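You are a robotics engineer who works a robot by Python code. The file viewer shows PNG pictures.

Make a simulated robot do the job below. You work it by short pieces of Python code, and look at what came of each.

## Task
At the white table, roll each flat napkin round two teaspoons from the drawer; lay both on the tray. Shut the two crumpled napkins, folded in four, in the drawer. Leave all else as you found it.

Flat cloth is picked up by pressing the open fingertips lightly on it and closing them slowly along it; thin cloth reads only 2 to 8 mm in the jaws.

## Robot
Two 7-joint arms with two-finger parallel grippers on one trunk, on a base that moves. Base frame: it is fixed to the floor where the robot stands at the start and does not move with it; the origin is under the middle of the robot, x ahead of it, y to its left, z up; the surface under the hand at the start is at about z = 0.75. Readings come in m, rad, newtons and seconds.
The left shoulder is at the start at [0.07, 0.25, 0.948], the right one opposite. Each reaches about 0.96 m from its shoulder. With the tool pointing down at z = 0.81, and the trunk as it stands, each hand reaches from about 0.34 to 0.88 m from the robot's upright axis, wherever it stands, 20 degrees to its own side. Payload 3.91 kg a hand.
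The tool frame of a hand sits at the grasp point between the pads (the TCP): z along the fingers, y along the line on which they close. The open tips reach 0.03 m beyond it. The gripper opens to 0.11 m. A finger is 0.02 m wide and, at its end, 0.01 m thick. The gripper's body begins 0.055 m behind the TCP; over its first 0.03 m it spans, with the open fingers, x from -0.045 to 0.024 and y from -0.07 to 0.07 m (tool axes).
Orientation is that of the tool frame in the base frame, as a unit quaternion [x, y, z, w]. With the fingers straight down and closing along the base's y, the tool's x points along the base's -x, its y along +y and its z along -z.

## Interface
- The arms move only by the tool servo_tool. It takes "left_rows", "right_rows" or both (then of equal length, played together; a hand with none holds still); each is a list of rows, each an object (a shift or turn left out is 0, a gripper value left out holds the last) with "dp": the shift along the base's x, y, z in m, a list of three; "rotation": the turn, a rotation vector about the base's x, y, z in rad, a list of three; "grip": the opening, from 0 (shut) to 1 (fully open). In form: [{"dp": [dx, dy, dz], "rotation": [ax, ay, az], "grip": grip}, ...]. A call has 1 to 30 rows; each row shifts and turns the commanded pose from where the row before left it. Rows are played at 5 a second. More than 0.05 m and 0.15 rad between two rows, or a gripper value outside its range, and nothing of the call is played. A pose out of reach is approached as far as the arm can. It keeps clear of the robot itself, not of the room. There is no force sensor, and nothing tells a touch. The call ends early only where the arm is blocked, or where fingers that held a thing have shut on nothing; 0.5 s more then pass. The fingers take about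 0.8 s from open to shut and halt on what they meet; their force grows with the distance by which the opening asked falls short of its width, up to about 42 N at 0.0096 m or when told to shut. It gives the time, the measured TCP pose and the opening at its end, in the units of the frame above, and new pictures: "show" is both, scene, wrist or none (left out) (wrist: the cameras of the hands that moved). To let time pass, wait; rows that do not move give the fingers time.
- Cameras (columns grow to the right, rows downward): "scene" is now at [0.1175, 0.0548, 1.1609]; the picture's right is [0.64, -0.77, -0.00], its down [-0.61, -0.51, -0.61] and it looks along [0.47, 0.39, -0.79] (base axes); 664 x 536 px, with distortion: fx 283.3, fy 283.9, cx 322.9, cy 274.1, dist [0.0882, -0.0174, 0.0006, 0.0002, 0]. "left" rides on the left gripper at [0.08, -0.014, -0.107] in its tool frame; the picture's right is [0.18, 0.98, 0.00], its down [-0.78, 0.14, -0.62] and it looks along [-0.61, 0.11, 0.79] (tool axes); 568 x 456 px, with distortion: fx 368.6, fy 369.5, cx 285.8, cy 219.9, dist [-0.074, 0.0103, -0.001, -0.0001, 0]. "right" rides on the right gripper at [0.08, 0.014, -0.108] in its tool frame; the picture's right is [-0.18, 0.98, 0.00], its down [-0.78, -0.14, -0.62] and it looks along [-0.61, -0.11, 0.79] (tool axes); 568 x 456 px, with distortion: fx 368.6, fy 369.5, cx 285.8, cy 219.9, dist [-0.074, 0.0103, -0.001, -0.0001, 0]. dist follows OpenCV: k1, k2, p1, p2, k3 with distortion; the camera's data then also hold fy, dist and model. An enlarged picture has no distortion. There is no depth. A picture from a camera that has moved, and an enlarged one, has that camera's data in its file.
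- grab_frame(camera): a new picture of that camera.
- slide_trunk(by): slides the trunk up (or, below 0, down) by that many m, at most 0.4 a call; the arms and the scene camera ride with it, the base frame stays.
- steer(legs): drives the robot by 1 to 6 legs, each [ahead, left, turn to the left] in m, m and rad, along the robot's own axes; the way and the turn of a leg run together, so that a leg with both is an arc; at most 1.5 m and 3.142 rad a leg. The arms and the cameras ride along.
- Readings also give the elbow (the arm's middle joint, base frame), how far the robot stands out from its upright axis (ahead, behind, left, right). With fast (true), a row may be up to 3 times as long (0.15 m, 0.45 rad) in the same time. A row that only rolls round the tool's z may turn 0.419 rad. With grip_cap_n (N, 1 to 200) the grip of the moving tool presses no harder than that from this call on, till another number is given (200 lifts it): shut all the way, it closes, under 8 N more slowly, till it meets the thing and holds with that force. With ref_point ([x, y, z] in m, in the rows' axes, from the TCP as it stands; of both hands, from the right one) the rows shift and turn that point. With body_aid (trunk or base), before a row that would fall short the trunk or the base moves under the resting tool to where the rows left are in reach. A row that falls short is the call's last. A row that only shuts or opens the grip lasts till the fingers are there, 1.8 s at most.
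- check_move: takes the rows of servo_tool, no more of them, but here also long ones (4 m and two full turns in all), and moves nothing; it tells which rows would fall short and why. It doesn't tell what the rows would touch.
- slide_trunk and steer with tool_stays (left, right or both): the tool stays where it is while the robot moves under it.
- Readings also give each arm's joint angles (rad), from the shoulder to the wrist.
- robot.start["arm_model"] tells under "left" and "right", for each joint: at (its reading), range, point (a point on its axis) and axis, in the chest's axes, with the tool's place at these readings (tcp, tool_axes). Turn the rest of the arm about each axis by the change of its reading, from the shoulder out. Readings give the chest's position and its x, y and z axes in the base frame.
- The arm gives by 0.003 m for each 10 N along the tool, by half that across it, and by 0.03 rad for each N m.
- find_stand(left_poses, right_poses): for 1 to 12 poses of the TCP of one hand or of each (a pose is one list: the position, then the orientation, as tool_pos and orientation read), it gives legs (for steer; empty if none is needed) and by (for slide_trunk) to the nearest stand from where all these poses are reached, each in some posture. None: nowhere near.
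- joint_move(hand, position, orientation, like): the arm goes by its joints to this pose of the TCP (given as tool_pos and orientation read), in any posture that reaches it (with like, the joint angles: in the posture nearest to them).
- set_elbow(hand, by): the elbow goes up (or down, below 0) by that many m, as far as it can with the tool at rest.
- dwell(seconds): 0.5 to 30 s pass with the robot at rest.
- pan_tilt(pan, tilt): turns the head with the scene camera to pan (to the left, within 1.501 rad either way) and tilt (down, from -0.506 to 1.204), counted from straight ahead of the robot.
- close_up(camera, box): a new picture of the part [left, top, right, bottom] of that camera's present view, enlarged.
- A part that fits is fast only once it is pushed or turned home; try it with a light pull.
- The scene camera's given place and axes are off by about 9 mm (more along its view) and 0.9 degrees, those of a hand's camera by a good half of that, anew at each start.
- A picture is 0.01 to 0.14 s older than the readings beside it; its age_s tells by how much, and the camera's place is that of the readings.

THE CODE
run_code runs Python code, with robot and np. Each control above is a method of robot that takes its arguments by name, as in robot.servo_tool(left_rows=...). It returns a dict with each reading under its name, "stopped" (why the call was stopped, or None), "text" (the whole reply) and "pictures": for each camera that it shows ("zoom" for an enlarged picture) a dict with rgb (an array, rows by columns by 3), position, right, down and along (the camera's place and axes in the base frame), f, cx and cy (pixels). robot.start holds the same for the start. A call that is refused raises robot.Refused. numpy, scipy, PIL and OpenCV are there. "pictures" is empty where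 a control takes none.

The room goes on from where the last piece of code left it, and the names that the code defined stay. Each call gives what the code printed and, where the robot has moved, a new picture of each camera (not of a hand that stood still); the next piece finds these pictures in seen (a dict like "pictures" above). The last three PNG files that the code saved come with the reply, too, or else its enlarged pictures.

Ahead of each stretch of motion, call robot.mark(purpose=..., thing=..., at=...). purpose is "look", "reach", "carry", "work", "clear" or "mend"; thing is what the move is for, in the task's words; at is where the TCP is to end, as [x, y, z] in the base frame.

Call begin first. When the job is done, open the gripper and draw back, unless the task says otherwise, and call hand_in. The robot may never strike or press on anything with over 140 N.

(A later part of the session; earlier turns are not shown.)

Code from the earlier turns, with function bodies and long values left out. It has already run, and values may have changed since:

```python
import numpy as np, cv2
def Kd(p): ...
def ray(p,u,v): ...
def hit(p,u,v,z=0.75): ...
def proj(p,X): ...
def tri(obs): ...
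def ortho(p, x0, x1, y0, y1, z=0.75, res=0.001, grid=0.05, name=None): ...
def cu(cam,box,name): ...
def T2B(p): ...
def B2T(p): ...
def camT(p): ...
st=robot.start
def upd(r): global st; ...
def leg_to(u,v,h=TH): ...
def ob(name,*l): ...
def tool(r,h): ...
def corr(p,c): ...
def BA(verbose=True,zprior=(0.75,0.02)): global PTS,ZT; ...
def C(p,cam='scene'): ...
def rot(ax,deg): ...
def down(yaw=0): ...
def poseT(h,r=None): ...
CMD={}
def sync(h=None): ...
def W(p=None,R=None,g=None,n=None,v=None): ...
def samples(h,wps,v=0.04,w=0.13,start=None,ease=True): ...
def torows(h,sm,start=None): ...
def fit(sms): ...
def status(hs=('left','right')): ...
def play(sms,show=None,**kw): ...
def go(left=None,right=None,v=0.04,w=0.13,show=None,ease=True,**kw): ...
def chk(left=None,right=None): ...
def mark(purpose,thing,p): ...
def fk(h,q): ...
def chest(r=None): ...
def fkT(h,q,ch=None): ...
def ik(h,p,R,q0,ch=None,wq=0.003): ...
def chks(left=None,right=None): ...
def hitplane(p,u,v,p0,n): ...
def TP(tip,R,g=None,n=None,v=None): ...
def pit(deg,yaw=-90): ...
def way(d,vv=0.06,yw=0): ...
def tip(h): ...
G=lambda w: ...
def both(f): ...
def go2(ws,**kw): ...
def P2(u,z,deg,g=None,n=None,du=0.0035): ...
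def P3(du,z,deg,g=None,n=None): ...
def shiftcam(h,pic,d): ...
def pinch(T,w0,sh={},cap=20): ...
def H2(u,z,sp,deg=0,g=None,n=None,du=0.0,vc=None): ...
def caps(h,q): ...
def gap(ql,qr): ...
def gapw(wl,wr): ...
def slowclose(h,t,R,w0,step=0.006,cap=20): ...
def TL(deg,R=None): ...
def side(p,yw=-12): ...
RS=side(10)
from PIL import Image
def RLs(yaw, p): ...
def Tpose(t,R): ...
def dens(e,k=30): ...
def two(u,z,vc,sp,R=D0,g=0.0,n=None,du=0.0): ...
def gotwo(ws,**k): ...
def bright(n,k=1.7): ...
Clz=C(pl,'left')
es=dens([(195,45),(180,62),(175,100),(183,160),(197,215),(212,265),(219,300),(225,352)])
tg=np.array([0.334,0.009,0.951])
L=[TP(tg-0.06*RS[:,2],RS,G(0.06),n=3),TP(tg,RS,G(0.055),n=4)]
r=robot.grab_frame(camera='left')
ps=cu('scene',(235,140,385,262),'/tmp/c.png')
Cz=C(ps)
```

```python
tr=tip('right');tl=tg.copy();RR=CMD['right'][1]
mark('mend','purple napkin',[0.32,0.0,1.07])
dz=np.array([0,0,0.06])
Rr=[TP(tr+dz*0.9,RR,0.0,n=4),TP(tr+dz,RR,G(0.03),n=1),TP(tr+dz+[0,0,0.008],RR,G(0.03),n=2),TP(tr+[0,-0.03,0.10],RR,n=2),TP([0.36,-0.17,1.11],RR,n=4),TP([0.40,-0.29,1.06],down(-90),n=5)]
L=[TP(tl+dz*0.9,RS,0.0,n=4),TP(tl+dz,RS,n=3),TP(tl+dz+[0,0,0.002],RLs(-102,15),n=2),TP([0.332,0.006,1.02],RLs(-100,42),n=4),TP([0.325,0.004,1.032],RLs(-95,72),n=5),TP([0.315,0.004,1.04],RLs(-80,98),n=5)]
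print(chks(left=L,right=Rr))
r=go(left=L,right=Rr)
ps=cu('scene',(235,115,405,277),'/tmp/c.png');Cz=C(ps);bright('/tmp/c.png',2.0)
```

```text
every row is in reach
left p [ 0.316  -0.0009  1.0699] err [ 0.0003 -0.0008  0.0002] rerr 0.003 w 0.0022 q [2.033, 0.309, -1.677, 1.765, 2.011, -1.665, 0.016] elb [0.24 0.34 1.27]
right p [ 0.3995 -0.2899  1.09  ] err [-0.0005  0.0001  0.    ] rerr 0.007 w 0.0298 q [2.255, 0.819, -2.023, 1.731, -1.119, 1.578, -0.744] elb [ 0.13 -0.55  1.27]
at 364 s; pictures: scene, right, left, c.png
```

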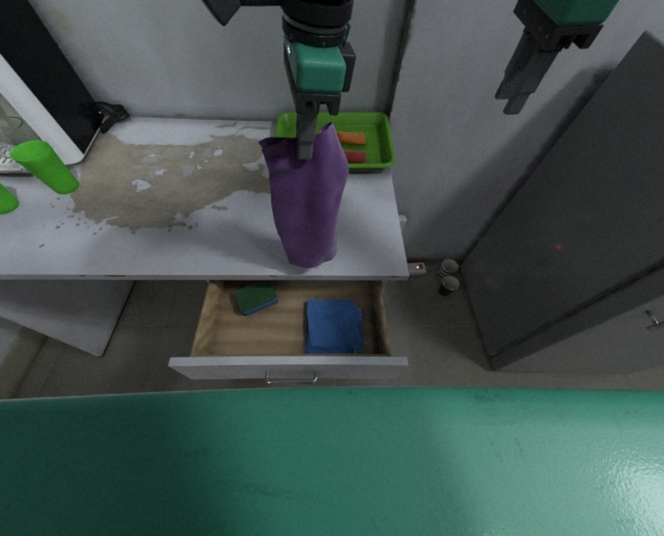

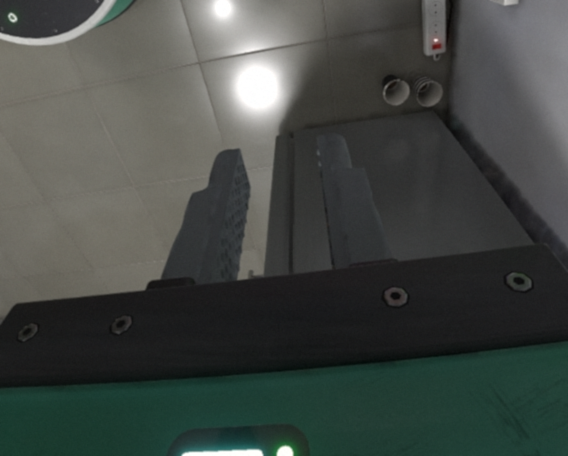

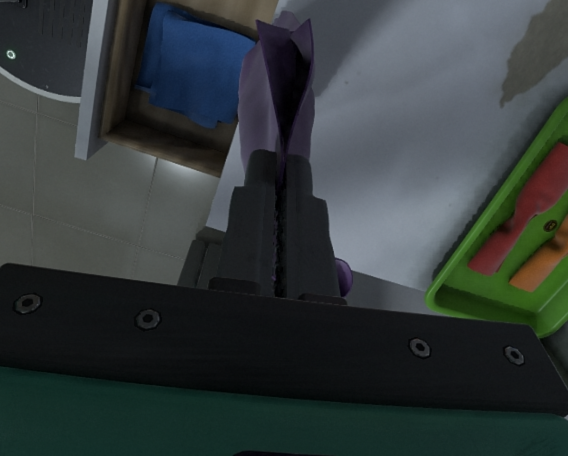

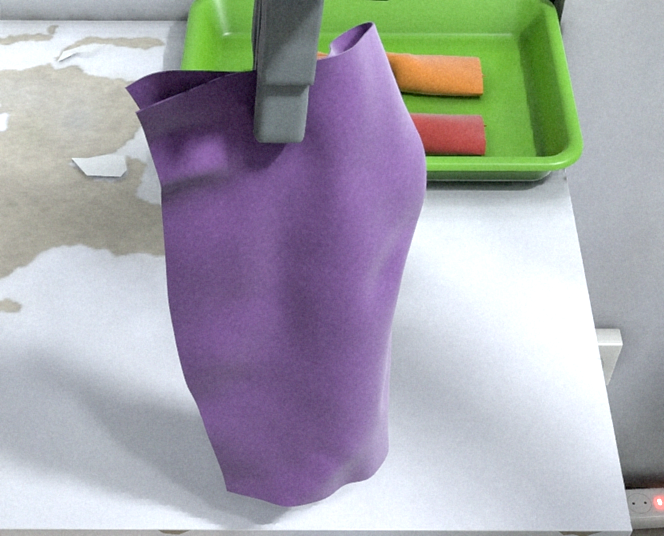

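```python
pl=cu('left',(200,0,380,180),'/tmp/a.png');Clz=C(pl,'left');bright('/tmp/a.png',2.8)
t=tip('left');R=poseT('left')[1];print(t)
for nm,px in [('topcorner',(136,112)),('topcorner2',(126,88)),('fold top',(372,23)),('bulge',(426,170)),('botL',(227,490)),('botM',(292,507)),('botR',(385,465))]:
    o,d=ray(Cz,*px);n=R[:,1];s=((t-o)@n)/(d@n);X=o+s*d;print(nm,X.round(3),'rel',(R.T@(X-t)).round(3))
```

```text
[0.3152 0.0031 1.0402]
topcorner [0.305 0.063 1.057] rel [ 0.063 -0.    -0.008]
topcorner2 [0.304 0.065 1.067] rel [ 0.066 -0.    -0.018]
fold top [ 0.321 -0.032  1.084] rel [-0.029 -0.    -0.048]
bulge [ 0.326 -0.059  1.012] rel [-0.067 -0.     0.019]
botL [0.306 0.053 0.78 ] rel [ 0.015 -0.     0.264]
botM [0.313 0.012 0.749] rel [-0.031  0.     0.29 ]
botR [ 0.324 -0.05   0.783] rel [-0.089 -0.     0.247]
at 365 s; pictures: a.png
```

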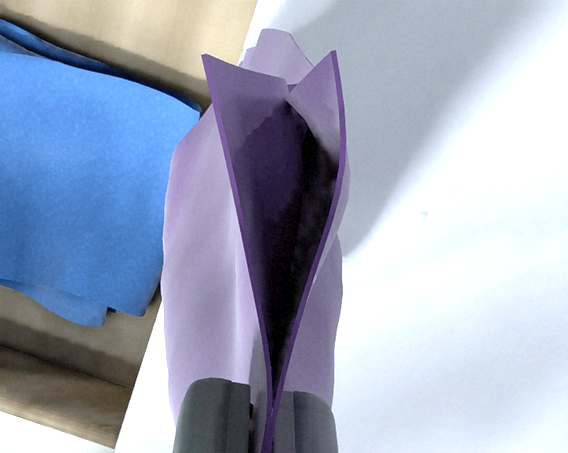

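```python
R0=pit(7,0)
mark('carry','purple napkin',[0.211,0.0,0.925])
L=[TP([0.27,0.002,1.035],RLs(-45,98),n=6),TP([0.215,0.0,1.0],RLs(-8,97),n=7),TP([0.207,-0.002,0.895],R0,n=7)]
print(chks(left=L+[TP([0.207,0.115,0.765],R0),TP([0.207,0.045,0.648],TL(25,R0)),TP([0.207,0.0,0.655],TL(33,R0))]))
r=go(left=L)
ps=cu('scene',(235,220,405,370),'/tmp/c.png');Cz=C(ps);bright('/tmp/c.png',2.0)
```

```text
every row is in reach
left p [ 0.2118 -0.0026  0.9254] err [ 0.0012 -0.0006  0.0006] rerr 0.003 w 0.0022 q [2.08, 0.29, -2.012, 2.126, 2.011, -1.093, 1.576] elb [0.23 0.33 1.28]
at 370 s; pictures: scene, left, c.png
```

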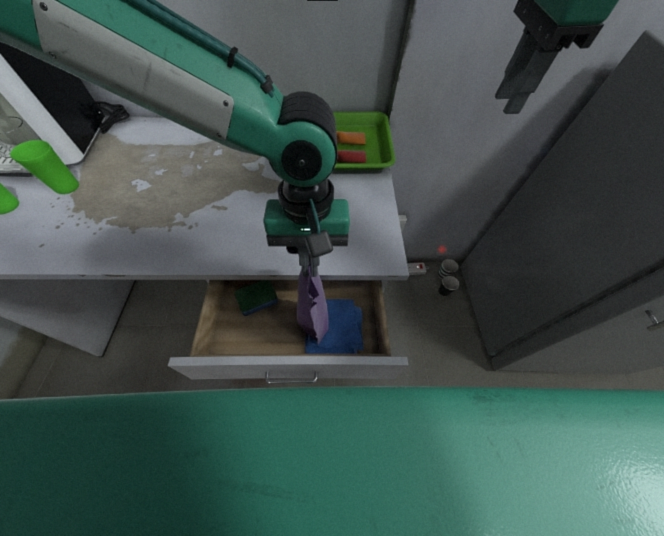

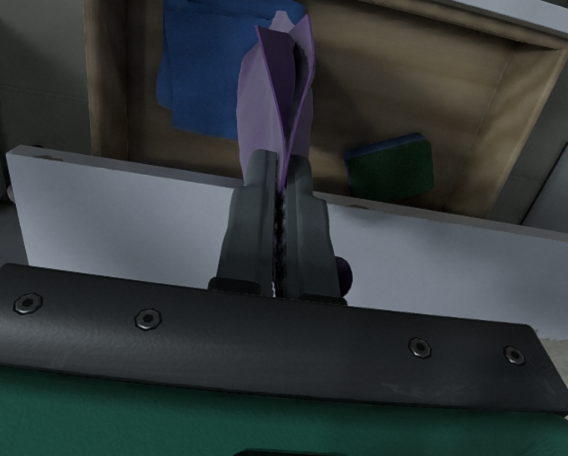

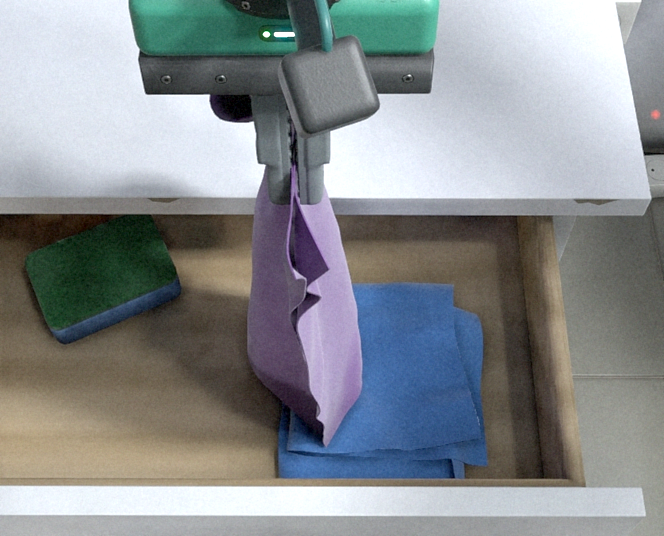

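```python
mark('work','purple napkin',[0.211,0.12,0.80])
L=[TP([0.207,0.012,0.868],R0,n=3),TP([0.207,0.065,0.818],R0,n=5),TP([0.207,0.118,0.765],R0,n=6)]
r=go(left=L)
ps=cu('scene',(215,240,385,370),'/tmp/c.png');Cz=C(ps);bright('/tmp/c.png',2.0)
```

```text
left p [0.2112 0.1186 0.7959] err [0.0005 0.0006 0.0011] rerr 0.004 w 0.0022 q [1.843, 0.569, -2.229, 2.241, 1.574, -1.03, 1.545] elb [0.23 0.44 1.18]
at 373 s; pictures: scene, left, c.png
```

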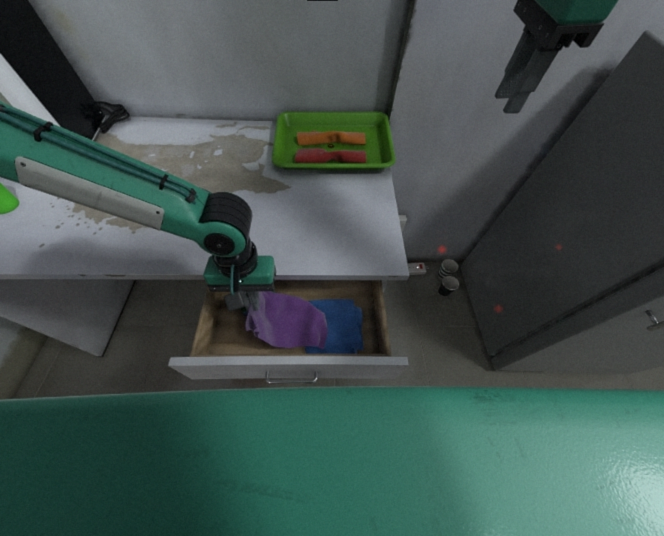

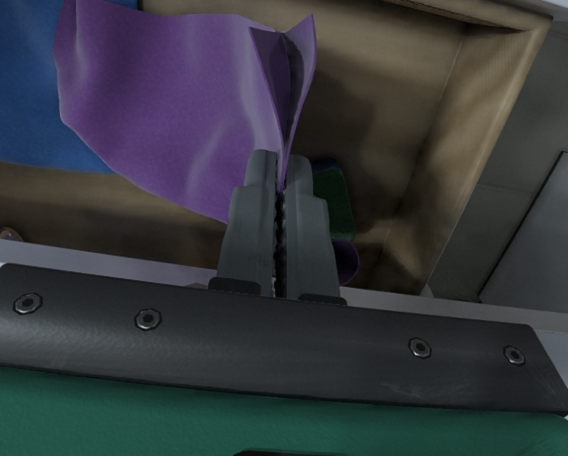

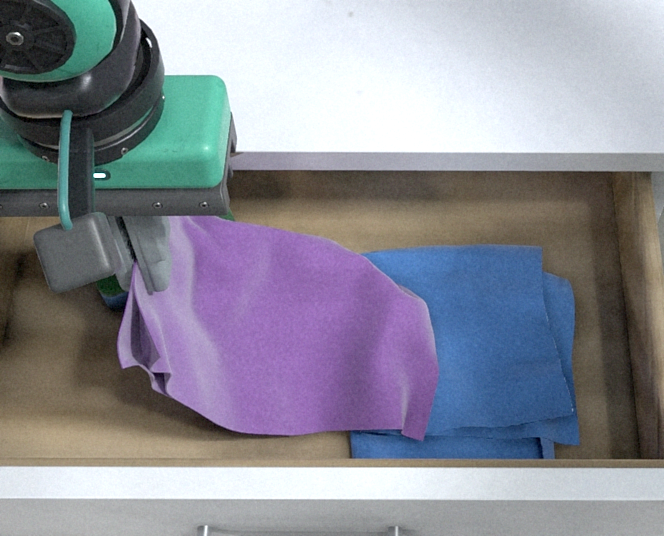

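```python
pl=cu('left',(20,0,340,257),'/tmp/a.png');Clz=C(pl,'left');bright('/tmp/a.png',2.2)
ps=cu('scene',(255,280,345,355),'/tmp/c.png');Cz2=C(ps);bright('/tmp/c.png',2.0)
ortho(Cz,0.12,0.33,-0.14,0.2,0.645,0.0005,grid=0.02,name='/tmp/b.png');bright('/tmp/b.png',1.8)
```

```text
at 374 s; pictures: a.png, c.png, b.png
```

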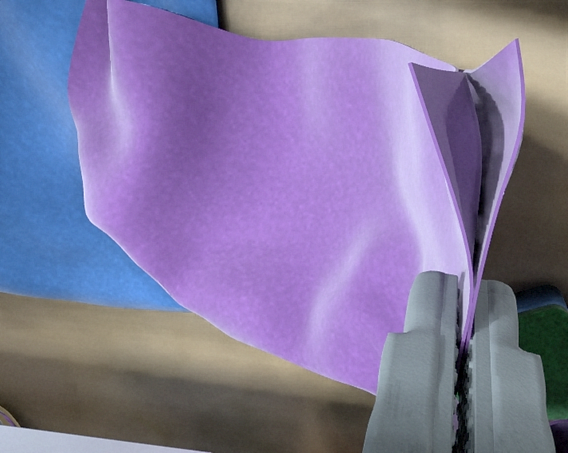

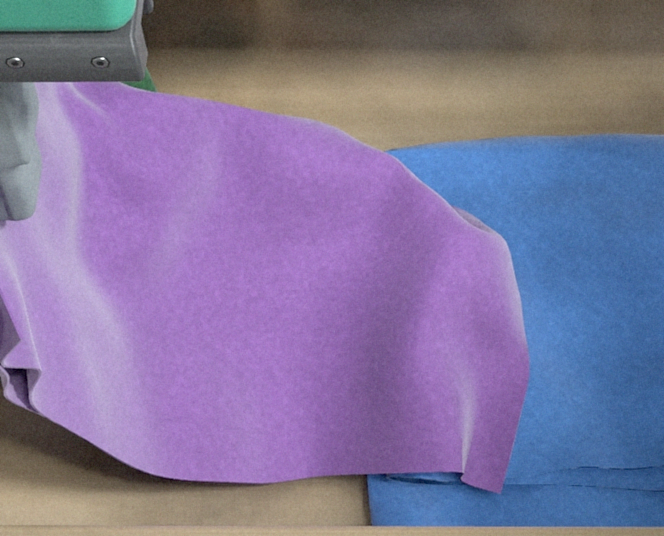

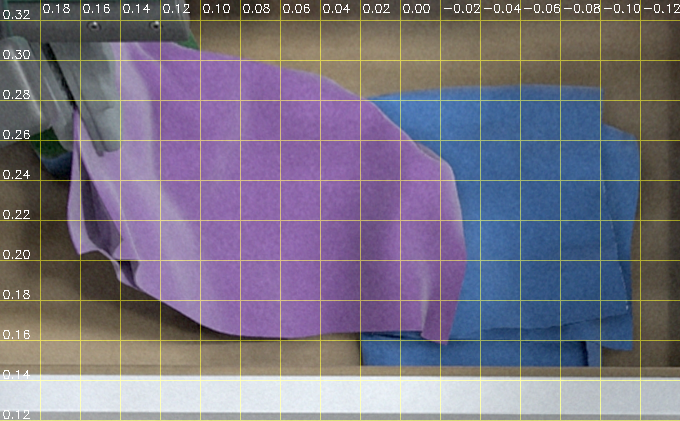

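```python
mark('work','purple napkin',[0.195,0.168,0.795])
L=[TP([0.191,0.168,0.765],R0,n=6)]
r=go(left=L)
pl=cu('left',(0,0,340,273),'/tmp/a.png');Clz=C(pl,'left');bright('/tmp/a.png',2.2)
ps=cu('scene',(215,260,375,370),'/tmp/c.png');Cz=C(ps);bright('/tmp/c.png',2.0)
ortho(Cz,0.12,0.33,-0.14,0.2,0.638,0.0005,grid=0.02,name='/tmp/b.png');bright('/tmp/b.png',1.8)
```

```text
left p [0.1959 0.1687 0.7953] err [0.0012 0.0007 0.0005] rerr 0.007 w 0.0022 q [1.773, 0.775, -2.178, 2.316, 1.485, -1.138, 1.473] elb [0.18 0.5  1.15]
at 376 s; pictures: scene, left, a.png, c.png, b.png
```

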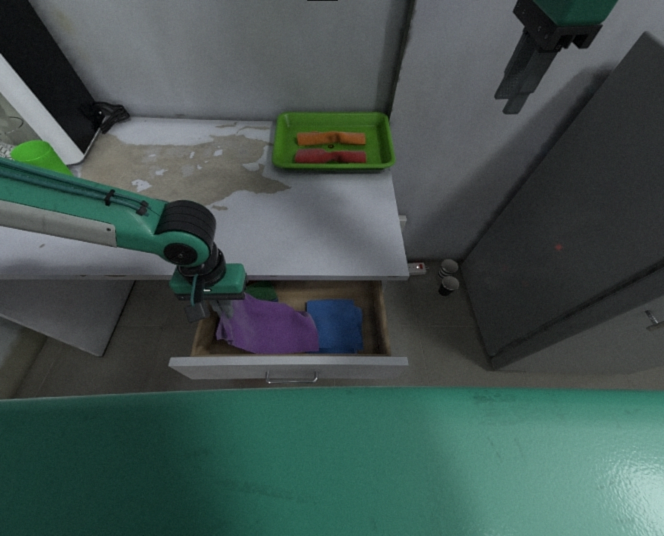

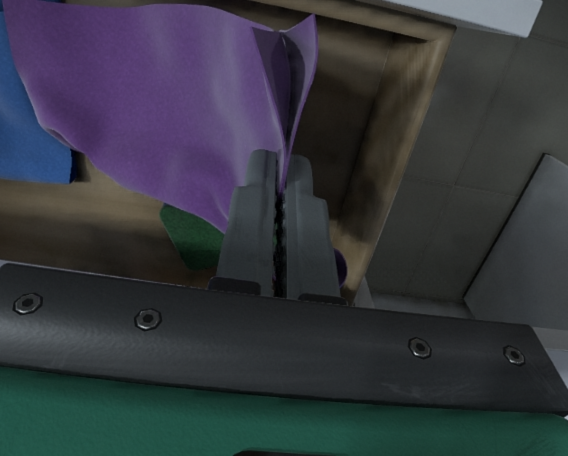

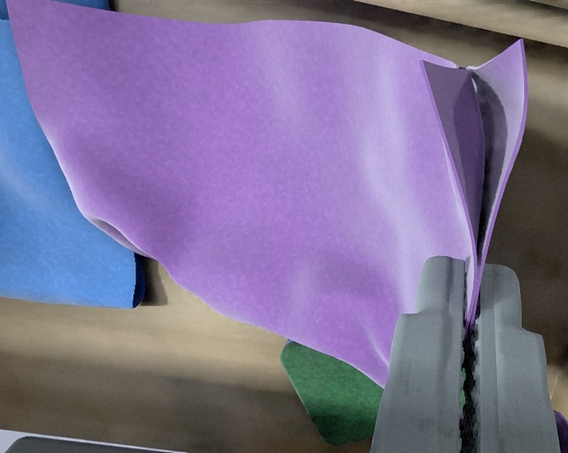

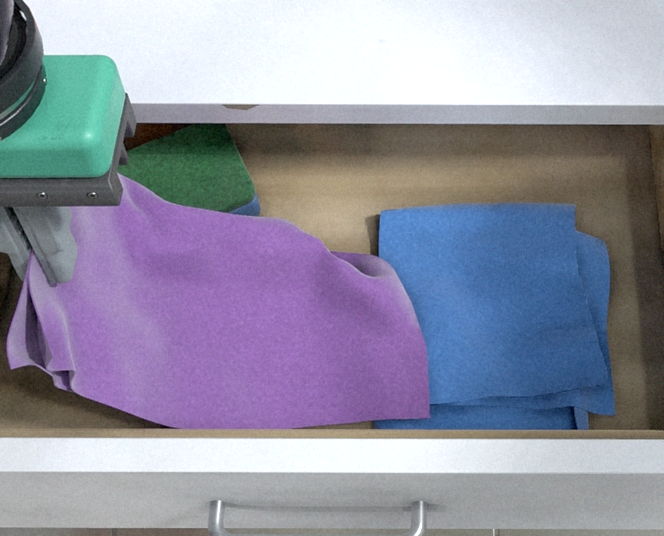

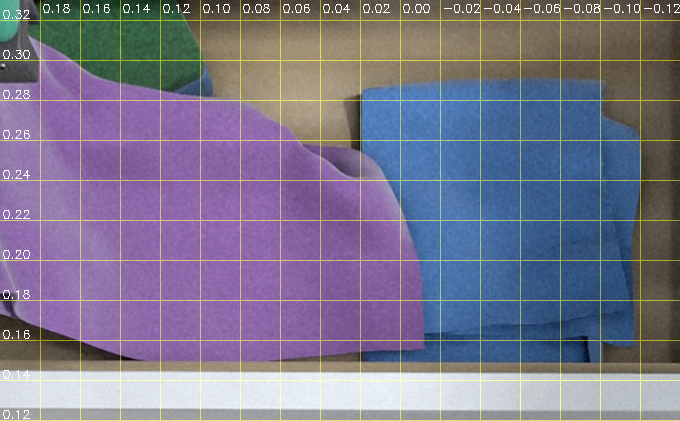

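```python
pl=cu('left',(0,60,150,180),'/tmp/a.png');Cl2=C(pl,'left');bright('/tmp/a.png',2.4)
ps=cu('scene',(270,295,345,358),'/tmp/c.png');Cz2=C(ps);bright('/tmp/c.png',2.0)
print('near corner',tri([(Cz,429,417),(Clz,8,-2)]))
print('dent',tri([(Cz,330,252),(Clz,160,261)]),tri([(Cz,385,262),(Clz,85,215)]))
```

```text
near corner (array([ 0.1541, -0.0122,  0.6474]), [0.001, 0.001])
dent (array([0.2408, 0.0453, 0.6732]), [0.0004, 0.0004]) (array([0.2319, 0.0139, 0.669 ]), [0.0045, 0.0045])
at 376 s; pictures: a.png, c.png
```

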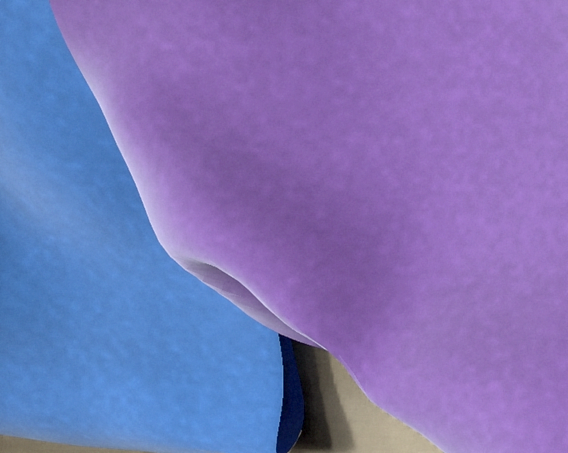

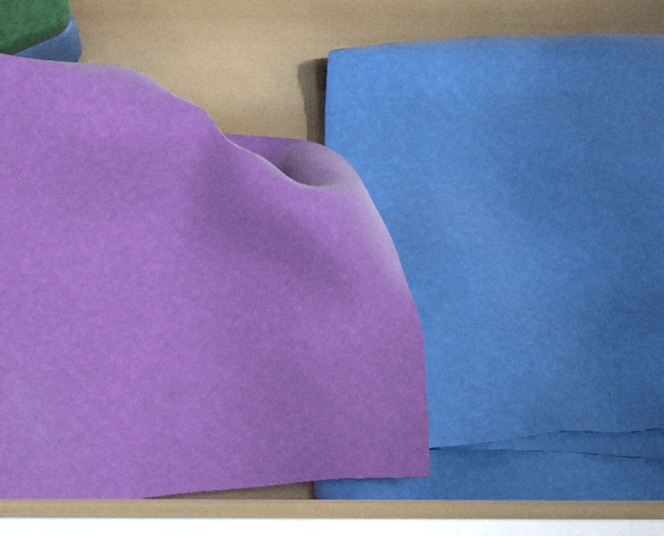

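```python
mark('mend','purple napkin',[0.195,0.19,0.792])
L=[TP([0.196,0.11,0.845],R0,n=4),TP([0.2,0.02,0.905],R0,n=5),TP([0.2,-0.085,0.912],R0,n=7),TP([0.2,-0.095,0.90],R0,n=3),
   TP([0.2,-0.06,0.883],R0,n=4),TP([0.198,0.02,0.853],R0,n=5),TP([0.195,0.11,0.805],R0,n=5),TP([0.192,0.19,0.762],R0,n=6)]
print(chks(left=L))
r=go(left=L)
pl=cu('left',(0,0,340,273),'/tmp/a.png');Clz=C(pl,'left');bright('/tmp/a.png',2.2)
ps=cu('scene',(215,260,375,370),'/tmp/c.png');Cz=C(ps);bright('/tmp/c.png',2.0)
ortho(Cz,0.12,0.33,-0.14,0.2,0.638,0.0005,grid=0.02,name='/tmp/b.png');bright('/tmp/b.png',1.8)
```

```text
every row is in reach
left p [0.1971 0.1909 0.7929] err [0.0014 0.0009 0.0011] rerr 0.004 w 0.0022 q [1.773, 0.848, -2.19, 2.32, 1.473, -1.154, 1.412] elb [0.16 0.52 1.14]
at 384 s; pictures: scene, left, a.png, c.png, b.png
```

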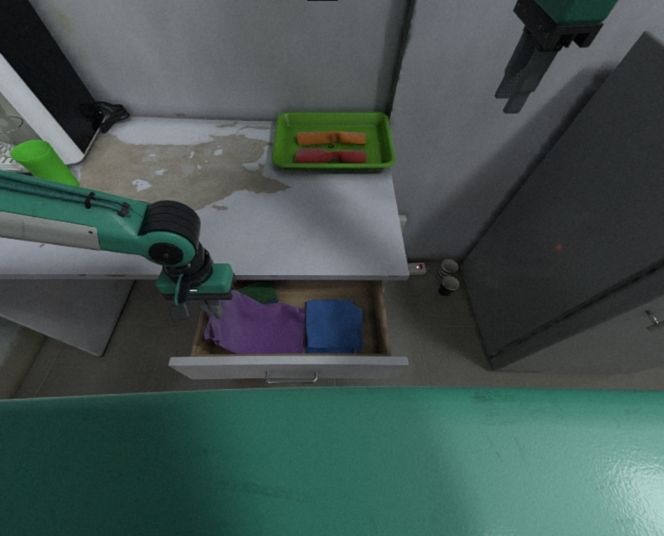

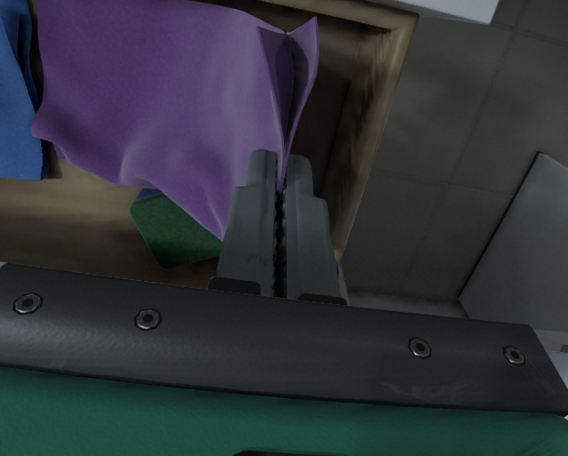

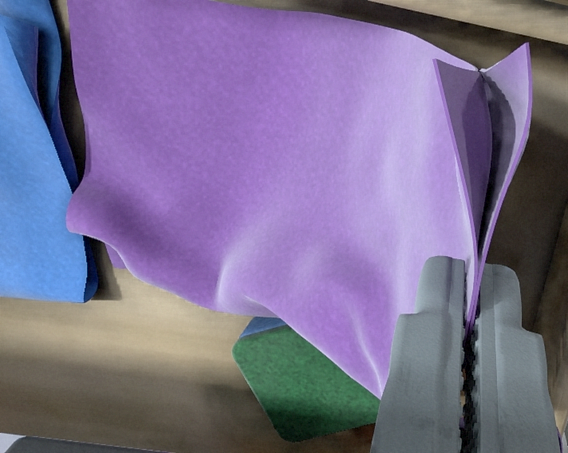

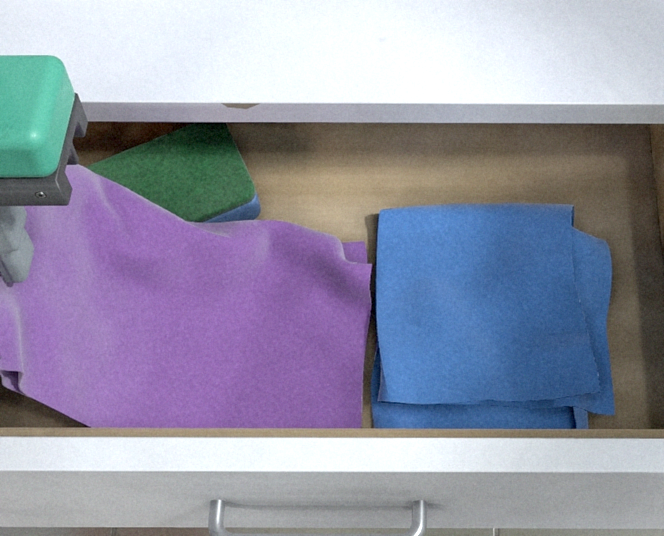

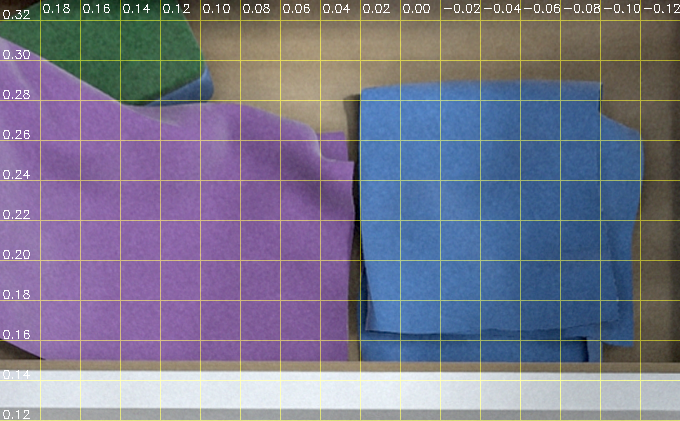

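```python
mark('work','purple napkin',[0.207,0.05,0.682])
L=[TP([0.196,0.15,0.745],TL(4,R0),n=4),TP([0.2,0.11,0.705],TL(12,R0),n=4),TP([0.203,0.08,0.672],TL(22,R0),n=4),TP([0.204,0.061,0.655],TL(28,R0),n=3)]
print(chks(left=L))
r=go(left=L)
ps=cu('scene',(215,260,375,370),'/tmp/c.png');Cz=C(ps);bright('/tmp/c.png',2.0)
```

```text
every row is in reach
left p [0.2075 0.0469 0.6824] err [-0.0001 -0.0002  0.0011] rerr 0.006 w 0.0022 q [1.508, 0.103, -2.199, 1.855, 1.538, -1.431, 1.791] elb [0.29 0.26 1.06]
at 388 s; pictures: scene, left, c.png
```

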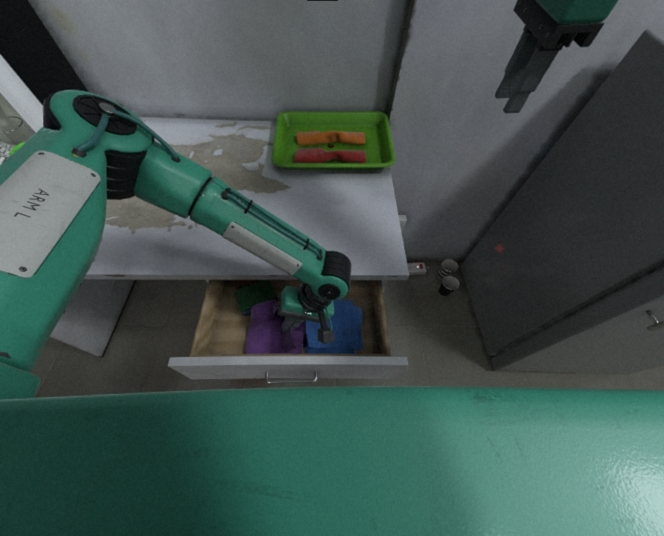

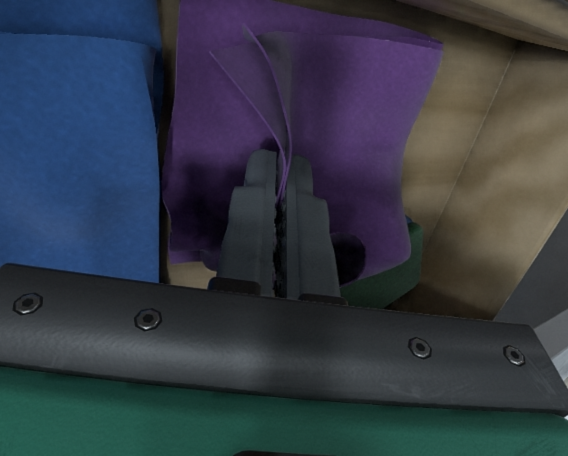

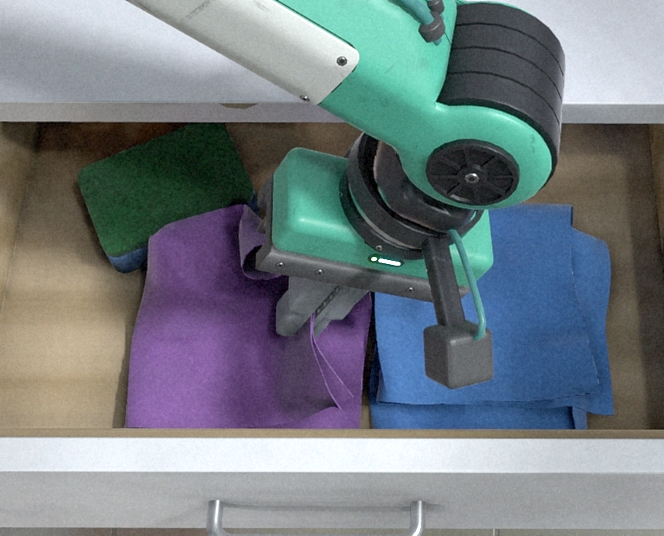

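```python
mark('clear','purple napkin',[0.205,0.005,0.688])
L=[TP([0.200,0.056,0.654],TL(35,R0),n=2),TP([0.200,0.049,0.657],TL(36,R0),G(0.025),n=2),TP([0.202,0.024,0.662],TL(36,R0),G(0.025),n=3)]
print(chks(left=L))
r=go(left=L)
ps=cu('scene',(215,260,375,370),'/tmp/c.png');Cz=C(ps);bright('/tmp/c.png',2.0)
```

```text
every row is in reach
left p [0.2065 0.0064 0.6867] err [ 0.0008 -0.0001  0.0006] rerr 0.003 w 0.0253 q [1.489, -0.054, -2.189, 1.714, 1.649, -1.557, 1.799] elb [0.29 0.2  1.05]
at 390 s; pictures: scene, left, c.png
```

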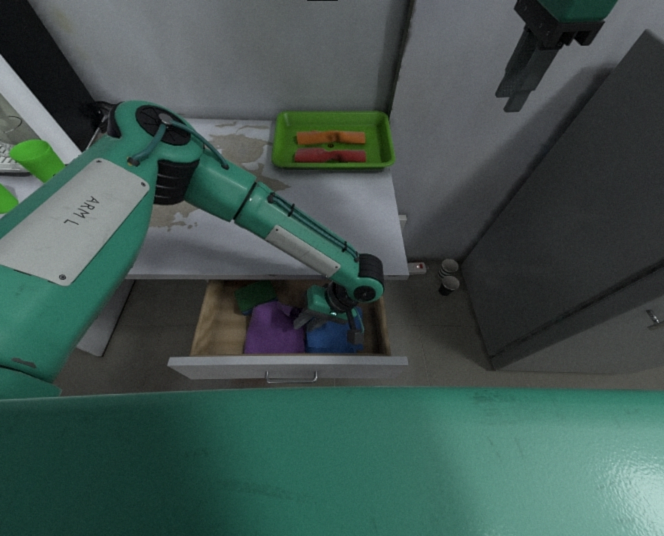

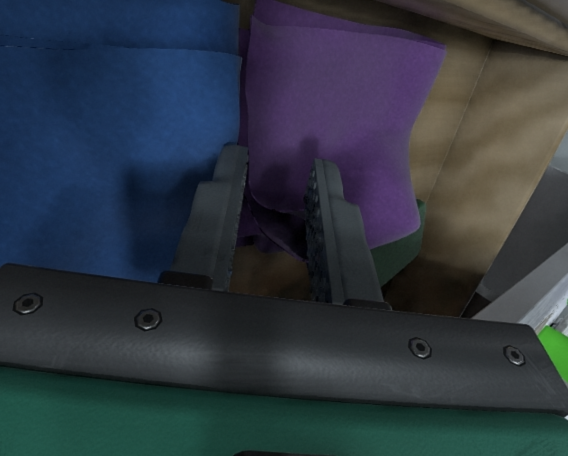

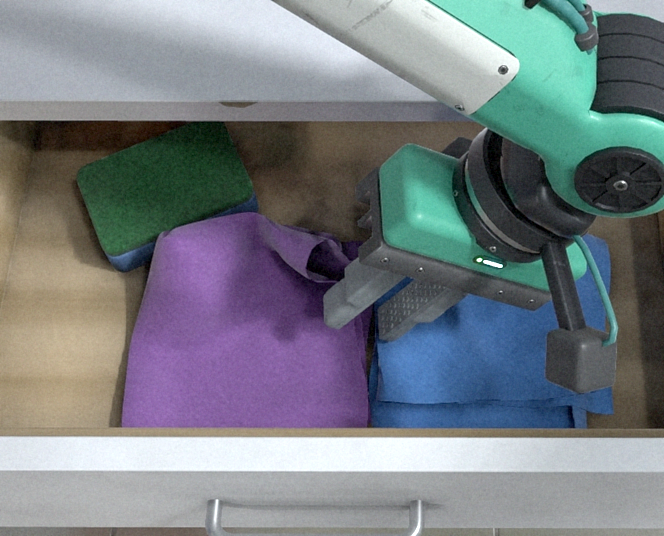

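```python
pl=cu('left',(200,140,380,285),'/tmp/a.png');Clz=C(pl,'left');bright('/tmp/a.png',3.5)
ps=cu('scene',(255,292,320,345),'/tmp/c.png');Cz2=C(ps);bright('/tmp/c.png',2.6)
```

```text
at 390 s; pictures: a.png, c.png
```

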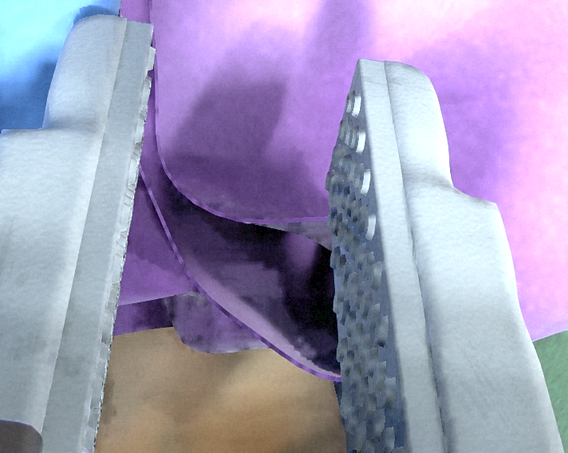

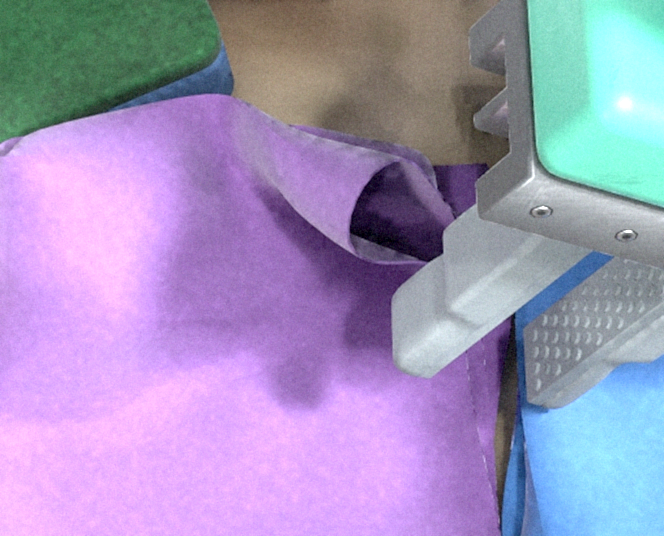

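```python
for nm,px in [('mouthL',(352,225)),('mouthTop',(398,160)),('mouthBot',(365,258)),('root',(235,110)),('root2',(260,175)),('edge',(455,215)),('edgeNear',(470,380)),('lowcorner',(487,165))]:
    print(nm,[hit(Cz2,*px,z).round(3).tolist() for z in (0.645,0.665,0.685)])
for a in [(330,220),(250,222),(190,200)]:
    print(a,[ (b,tri([(Cz2,*b),(Clz,*a)])) for b in [(365,258),(400,263),(430,260)]])
for a in [(340,378),(300,368),(200,290)]:
    print(a,[ (b,tri([(Cz2,*b),(Clz,*a)])) for b in [(398,160),(420,185),(455,220)]])
```

```text
mouthL [[0.244, 0.06, 0.645], [0.235, 0.058, 0.665], [0.226, 0.055, 0.685]]
mouthTop [[0.261, 0.05, 0.645], [0.252, 0.048, 0.665], [0.243, 0.046, 0.685]]
mouthBot [[0.235, 0.057, 0.645], [0.227, 0.054, 0.665], [0.218, 0.052, 0.685]]
root [[0.275, 0.091, 0.645], [0.265, 0.088, 0.665], [0.256, 0.085, 0.685]]
root2 [[0.257, 0.084, 0.645], [0.248, 0.081, 0.665], [0.239, 0.078, 0.685]]
edge [[0.247, 0.035, 0.645], [0.238, 0.034, 0.665], [0.229, 0.032, 0.685]]
edgeNear [[0.204, 0.03, 0.645], [0.197, 0.028, 0.665], [0.189, 0.027, 0.685]]
lowcorner [[0.26, 0.028, 0.645], [0.251, 0.026, 0.665], [0.241, 0.025, 0.685]]
(330, 220) [((365, 258), (array([0.2327, 0.0558, 0.6517]), [0.0002, 0.0002])), ((400, 263), (array([0.2268, 0.0467, 0.6605]), [0.0006, 0.0006])), ((430, 260), (array([0.223 , 0.0394, 0.6675]), [0.0021, 0.0021]))]
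(250, 222) [((365, 258), (array([0.2439, 0.0577, 0.6299]), [0.002, 0.002])), ((400, 263), (array([0.237 , 0.0482, 0.6405]), [0.0011, 0.0011])), ((430, 260), (array([0.2326, 0.0407, 0.6489]), [0.0005, 0.0005]))]
(190, 200) [((365, 258), (array([0.2529, 0.0606, 0.6073]), [0.0014, 0.0014])), ((400, 263), (array([0.2452, 0.0505, 0.62  ]), [0.0005, 0.0005])), ((430, 260), (array([0.2401, 0.0426, 0.6299]), [0.0012, 0.0012]))]
(340, 378) [((398, 160), (array([0.2497, 0.0471, 0.6708]), [0.0003, 0.0003])), ((420, 185), (array([0.2417, 0.0404, 0.6767]), [0.0016, 0.0016])), ((455, 220), (array([0.2303, 0.0304, 0.6856]), [0.0031, 0.0031]))]
(300, 368) [((398, 160), (array([0.2547, 0.048 , 0.6609]), [0.0007, 0.0007])), ((420, 185), (array([0.2462, 0.0411, 0.6676]), [0.0019, 0.0019])), ((455, 220), (array([0.2342, 0.0309, 0.6775]), [0.0034, 0.0034]))]
(200, 290) [((398, 160), (array([0.2683, 0.0534, 0.6237]), [0.0032, 0.0032])), ((420, 185), (array([0.2587, 0.046 , 0.633 ]), [0.0016, 0.0016])), ((455, 220), (array([0.245 , 0.0349, 0.6467]), [0.0004, 0.0004]))]
at 390 s; pictures: none, as the robot has not moved
```

```python
mark('work','purple napkin',[0.247,0.02,0.678])
L=[TP([0.203,0.028,0.688],TL(28,R0),G(0.02),n=2),TP([0.213,0.078,0.692],TL(12,pit(0,0)),0.0,n=4),TP([0.226,0.084,0.656],TL(7,pit(-6,0)),0.0,n=3),TP([0.253,0.022,0.649],TL(5,pit(-12,0)),0.0,n=6)]
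L2=[TP([0.245,0.016,0.685],TL(4,pit(-9,0)),0.0,n=2),TP([0.205,0.03,0.78],pit(-3,0),0.0,n=4)]
print(chks(left=L+L2))
go(left=L)
mark('clear','purple napkin',[0.203,0.03,0.81])
r=go(left=L2)
ps=cu('scene',(215,260,375,370),'/tmp/c.png');Cz=C(ps);bright('/tmp/c.png',2.0)
```

```text
every row is in reach
left p [0.2477 0.0194 0.6795] err [0.001  0.     0.0013] rerr 0.004 w 0.0 q [1.508, 0.232, -2.187, 2.007, 1.021, -1.19, 1.96] elb [0.28 0.31 1.06]
left p [0.2045 0.0304 0.8112] err [0.0011 0.0004 0.0012] rerr 0.004 w 0.0 q [1.71, 0.38, -2.004, 2.25, 1.367, -1.211, 1.88] elb [0.27 0.37 1.14]
at 395 s; pictures: scene, left, c.png
```

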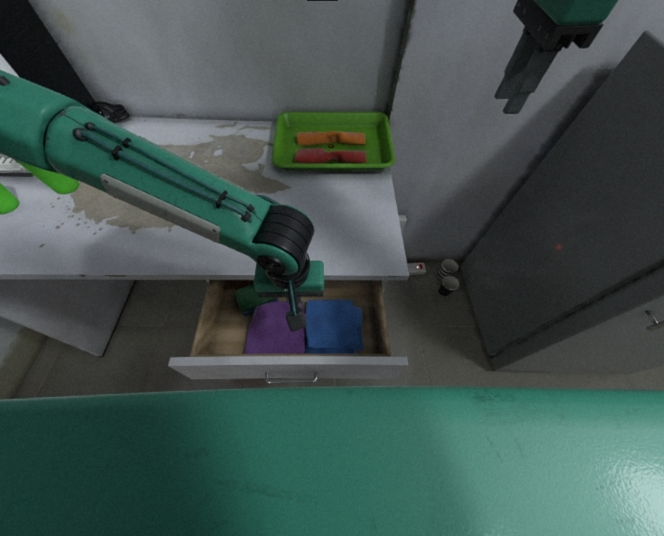

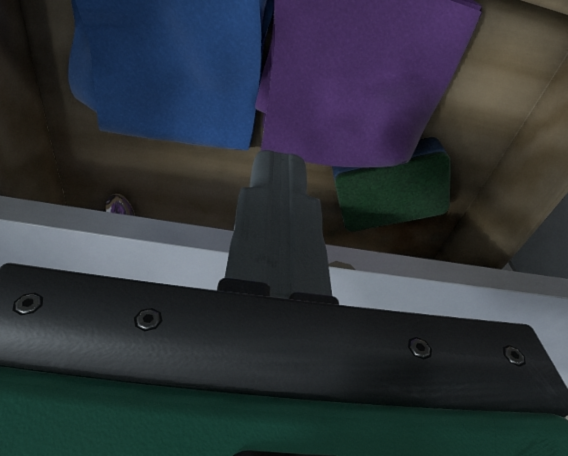

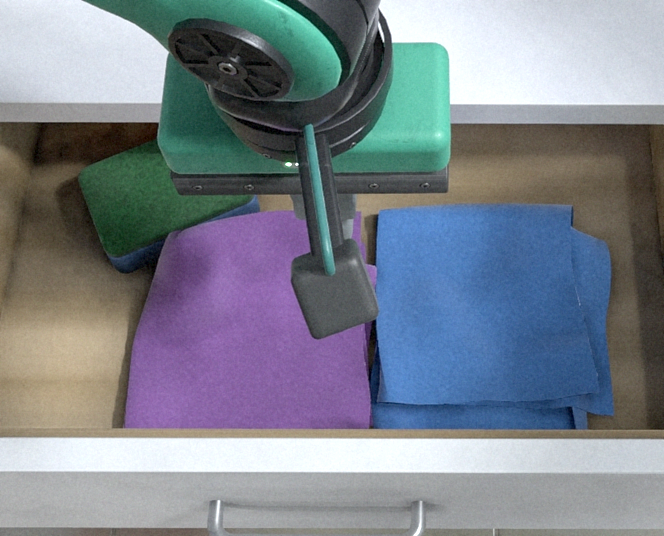

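```python
pl=cu('left',(220,0,520,241),'/tmp/a.png');Clz=C(pl,'left');bright('/tmp/a.png',2.4)
Cl=C(seen['left'],'left')
ortho(Cl,0.12,0.33,-0.16,0.24,0.64,0.0005,grid=0.02,name='/tmp/b.png');bright('/tmp/b.png',2.2)
print('purple far-left',tri([(Cz,170,233),(Cl,410,160)]),'blue far-left',tri([(Cz,380,209),(Cl,250,148)]),'blue far-right',tri([(Cz,571,205),(Cl,99,129)]))
print('sponge',tri([(Cz,110,255),(Cl,447,152)]))
```

```text
purple far-left (array([0.2582, 0.1424, 0.6575]), [0.0025, 0.0025]) blue far-left (array([0.2914, 0.0176, 0.6246]), [0.0023, 0.0023]) blue far-right (array([ 0.2742, -0.0975,  0.6631]), [0.0021, 0.0021])
sponge (array([0.2558, 0.1827, 0.6337]), [0.0015, 0.0015])
at 395 s; pictures: a.png, b.png
```

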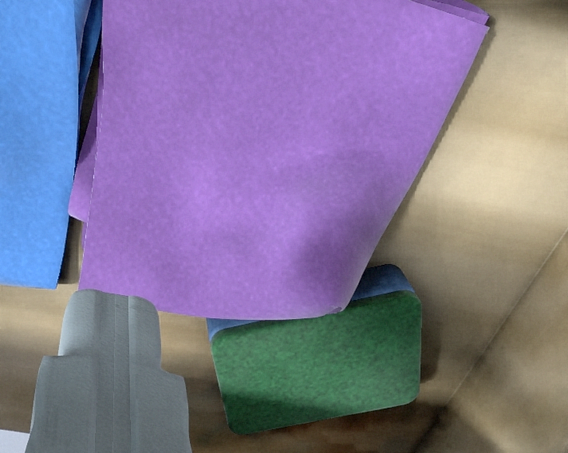

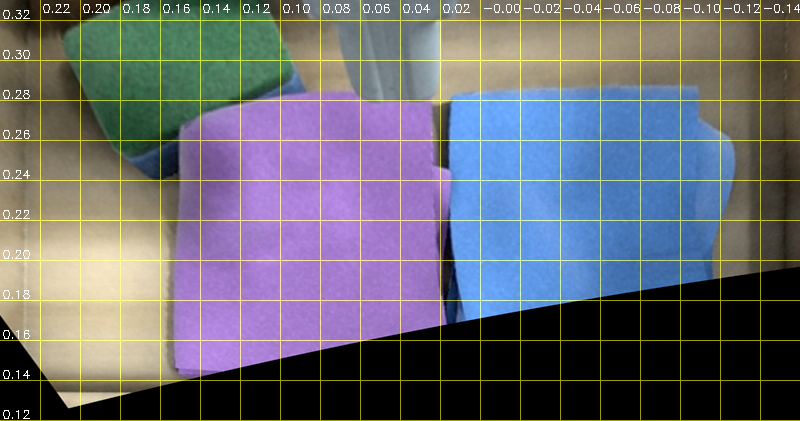

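```python
ps=cu('scene',(150,330,430,400),'/tmp/c.png');Cz=C(ps)
ortho(Cz,0.05,0.16,-0.22,0.32,0.728,0.0005,grid=0.02,name='/tmp/b.png')
def path(yaw,vv,p0=15):
    return [TP([0.15,(0.03+vv)/2,0.785],pit(-8,yaw/2),0.0,n=4),TP([0.082,vv,0.765],pit(-p0,yaw),0.0,n=4),TP([0.078,vv,0.685],pit(-p0,yaw),0.0,n=4),TP([0.19,vv,0.682],pit(-35,yaw),0.0,n=9),TP([0.305,vv,0.68],pit(-55,yaw),0.0,n=10)]
for yaw in (0,-45,-90):
    for vv in (0.14,0.2):
        print(yaw,vv,chks(left=path(yaw,vv)))
q=np.array(st['left_joint angles'])
for w in path(-45,0.2):
    q,e=ik('left',w['p'],w['R'],q);print(q.round(2),round(e,4),fkT('left',q)[2][[3,5]].round(2).tolist())
print(st['stands out'])
```

```text
0 0.14 left hand would fall short: row 2, 3, 4 (row 2: joint 4 at its end (1 is at the shoulder); short by 0.088 m and 0.105 rad; another posture of the arm reaches the last pose; with body_aid the robot looks for a place from which the 
0 0.2 left hand would fall short: row 1, 2, 3, 4, 5 (row 1: joint 4 at its end (1 is at the shoulder); short by 0.009 m and 0.017 rad; another posture of the arm reaches the last pose; with body_aid the robot looks for a place from whic
-45 0.14 left hand would fall short: row 2, 3, 4 (row 2: joint 4 at its end (1 is at the shoulder); short by 0.087 m and 0.384 rad; another posture of the arm reaches the last pose; with body_aid the robot looks for a place from which the 
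-45 0.2 left hand would fall short: row 1, 2, 3, 4, 5 (row 1: joint 4 at its end (1 is at the shoulder); short by 0.009 m and 0.035 rad; another posture of the arm reaches the last pose; with body_aid the robot looks for a place from whic
-90 0.14 left hand would fall short: row 2, 3, 4 (row 2: joint 4 at its end (1 is at the shoulder); short by 0.087 m and 0.733 rad; another posture of the arm reaches the last pose; with body_aid the robot looks for a place from which the 
-90 0.2 left hand would fall short: row 1, 2, 3, 4 (row 1: joint 4 at its end (1 is at the shoulder); short by 0.009 m and 0.052 rad; another posture of the arm reaches the last pose; with body_aid the robot looks for a place from which t
[ 1.8   0.54 -2.18  2.49  1.17 -1.17  1.61] 0.0135 [[0.24, 0.42, 1.17], [0.13, 0.11, 1.0]]
[ 1.81  0.6  -2.55  2.49  0.83 -1.02  1.28] 0.097 [[0.22, 0.45, 1.16], [0.12, 0.18, 0.93]]
[ 1.45  0.69 -2.55  2.49  0.38 -1.24  1.39] 0.0448 [[0.2, 0.48, 1.04], [0.05, 0.19, 0.86]]
[ 1.48  0.73 -2.55  2.47  0.07 -1.4   1.44] 0.0 [[0.2, 0.49, 1.05], [0.06, 0.2, 0.86]]
[ 1.45  0.67 -2.52  2.24 -0.18 -1.44  1.5 ] 0.0 [[0.21, 0.47, 1.04], [0.12, 0.2, 0.81]]
[0.63, 0.29, 0.46, 0.62]
at 395 s; pictures: scene, c.png, b.png
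```

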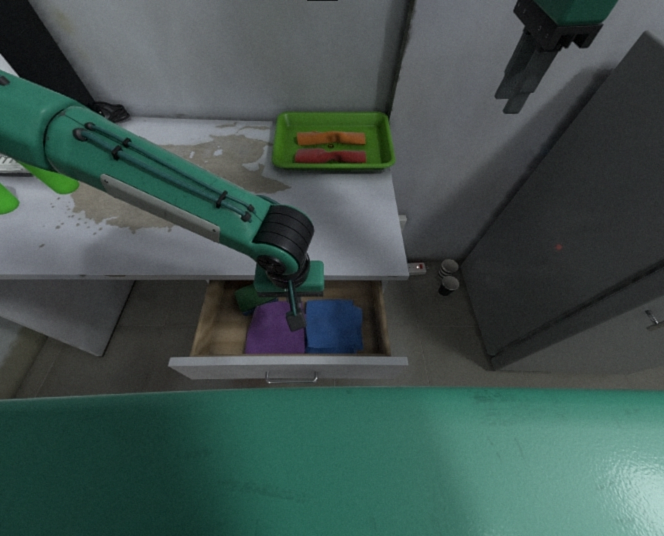

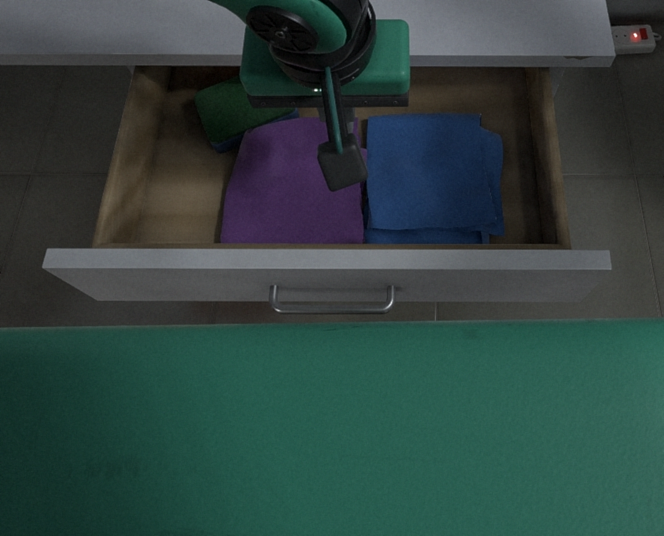

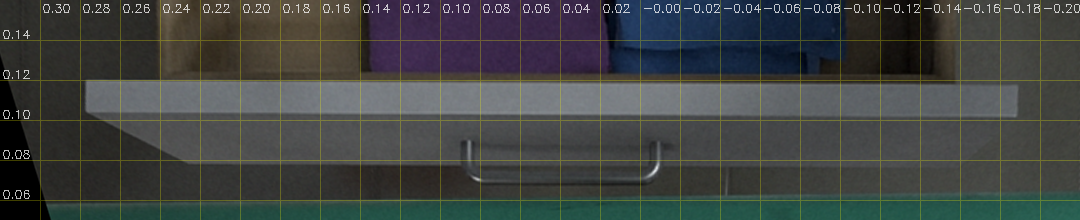

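```python
def path(vv=0.13):
    return [TP([0.072,0.08,0.745],pit(-18,0),0.0,n=4),TP([0.082,vv,0.683],pit(-32,0),0.0,n=4),TP([0.105,vv,0.68],pit(-36,0),0.0,n=3),TP([0.21,vv,0.68],pit(-48,0),0.0,n=7),TP([0.302,vv,0.68],pit(-56,0),0.0,n=9)]
c,Rc=chest()
for ru in (-0.29,-0.31):
    ch=(np.array([ru,c[1],c[2]]),Rc);q=np.array(st['left_joint angles'])
    for w in path():
        q,e=ik('left',w['p'],w['R'],q,ch);print(ru,q.round(2),round(e,4))
mark('reach','drawer',[0.07,0.03,0.81])
upd(robot.steer(legs=[leg_to(-0.31,-0.024)]));sync();status();print(B2T([*st['robot x, y, heading'][:2],0]))
print(chks(left=path()))
ps=cu('scene',(170,240,430,360),'/tmp/c.png');Cz=C(ps);bright('/tmp/c.png',1.6)
ortho(Cz,0.05,0.32,-0.22,0.32,0.728,0.0006,grid=0.02,name='/tmp/b.png')
```

```text
-0.29 [ 1.61  0.45 -2.15  2.42  0.86 -1.34  2.12] 0.0
-0.29 [ 1.45  0.53 -2.37  2.41  0.31 -1.45  2.24] 0.0
-0.29 [ 1.44  0.52 -2.38  2.37  0.25 -1.46  2.24] 0.0
-0.29 [ 1.48  0.51 -2.38  2.17  0.13 -1.37  2.23] 0.0
-0.29 [ 1.49  0.48 -2.36  1.95  0.05 -1.27  2.24] 0.0
-0.31 [ 1.63  0.47 -2.15  2.38  0.89 -1.3   2.07] 0.0
-0.31 [ 1.46  0.55 -2.35  2.37  0.34 -1.4   2.19] 0.0
-0.31 [ 1.46  0.54 -2.35  2.33  0.28 -1.41  2.2 ] 0.0
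-0.31 [ 1.48  0.52 -2.35  2.13  0.14 -1.33  2.19] 0.0
-0.31 [ 1.48  0.48 -2.33  1.9   0.06 -1.22  2.2 ] 0.0
left p [0.0707 0.0307 0.8096] err [0. 0. 0.] rerr 0.000 w 0.0 q [1.709, 0.38, -2.005, 2.244, 1.368, -1.21, 1.876] elb [0.13 0.37 1.14]
right p [ 0.267  -0.2893  1.0878] err [0. 0. 0.] rerr 0.000 w 0.0298 q [2.251, 0.815, -2.023, 1.726, -1.119, 1.578, -0.745] elb [-0.01 -0.55  1.27]
[-0.3074 -0.0211  0.    ]
every row is in reach
at 396 s; pictures: scene, right, left, c.png, b.png
```

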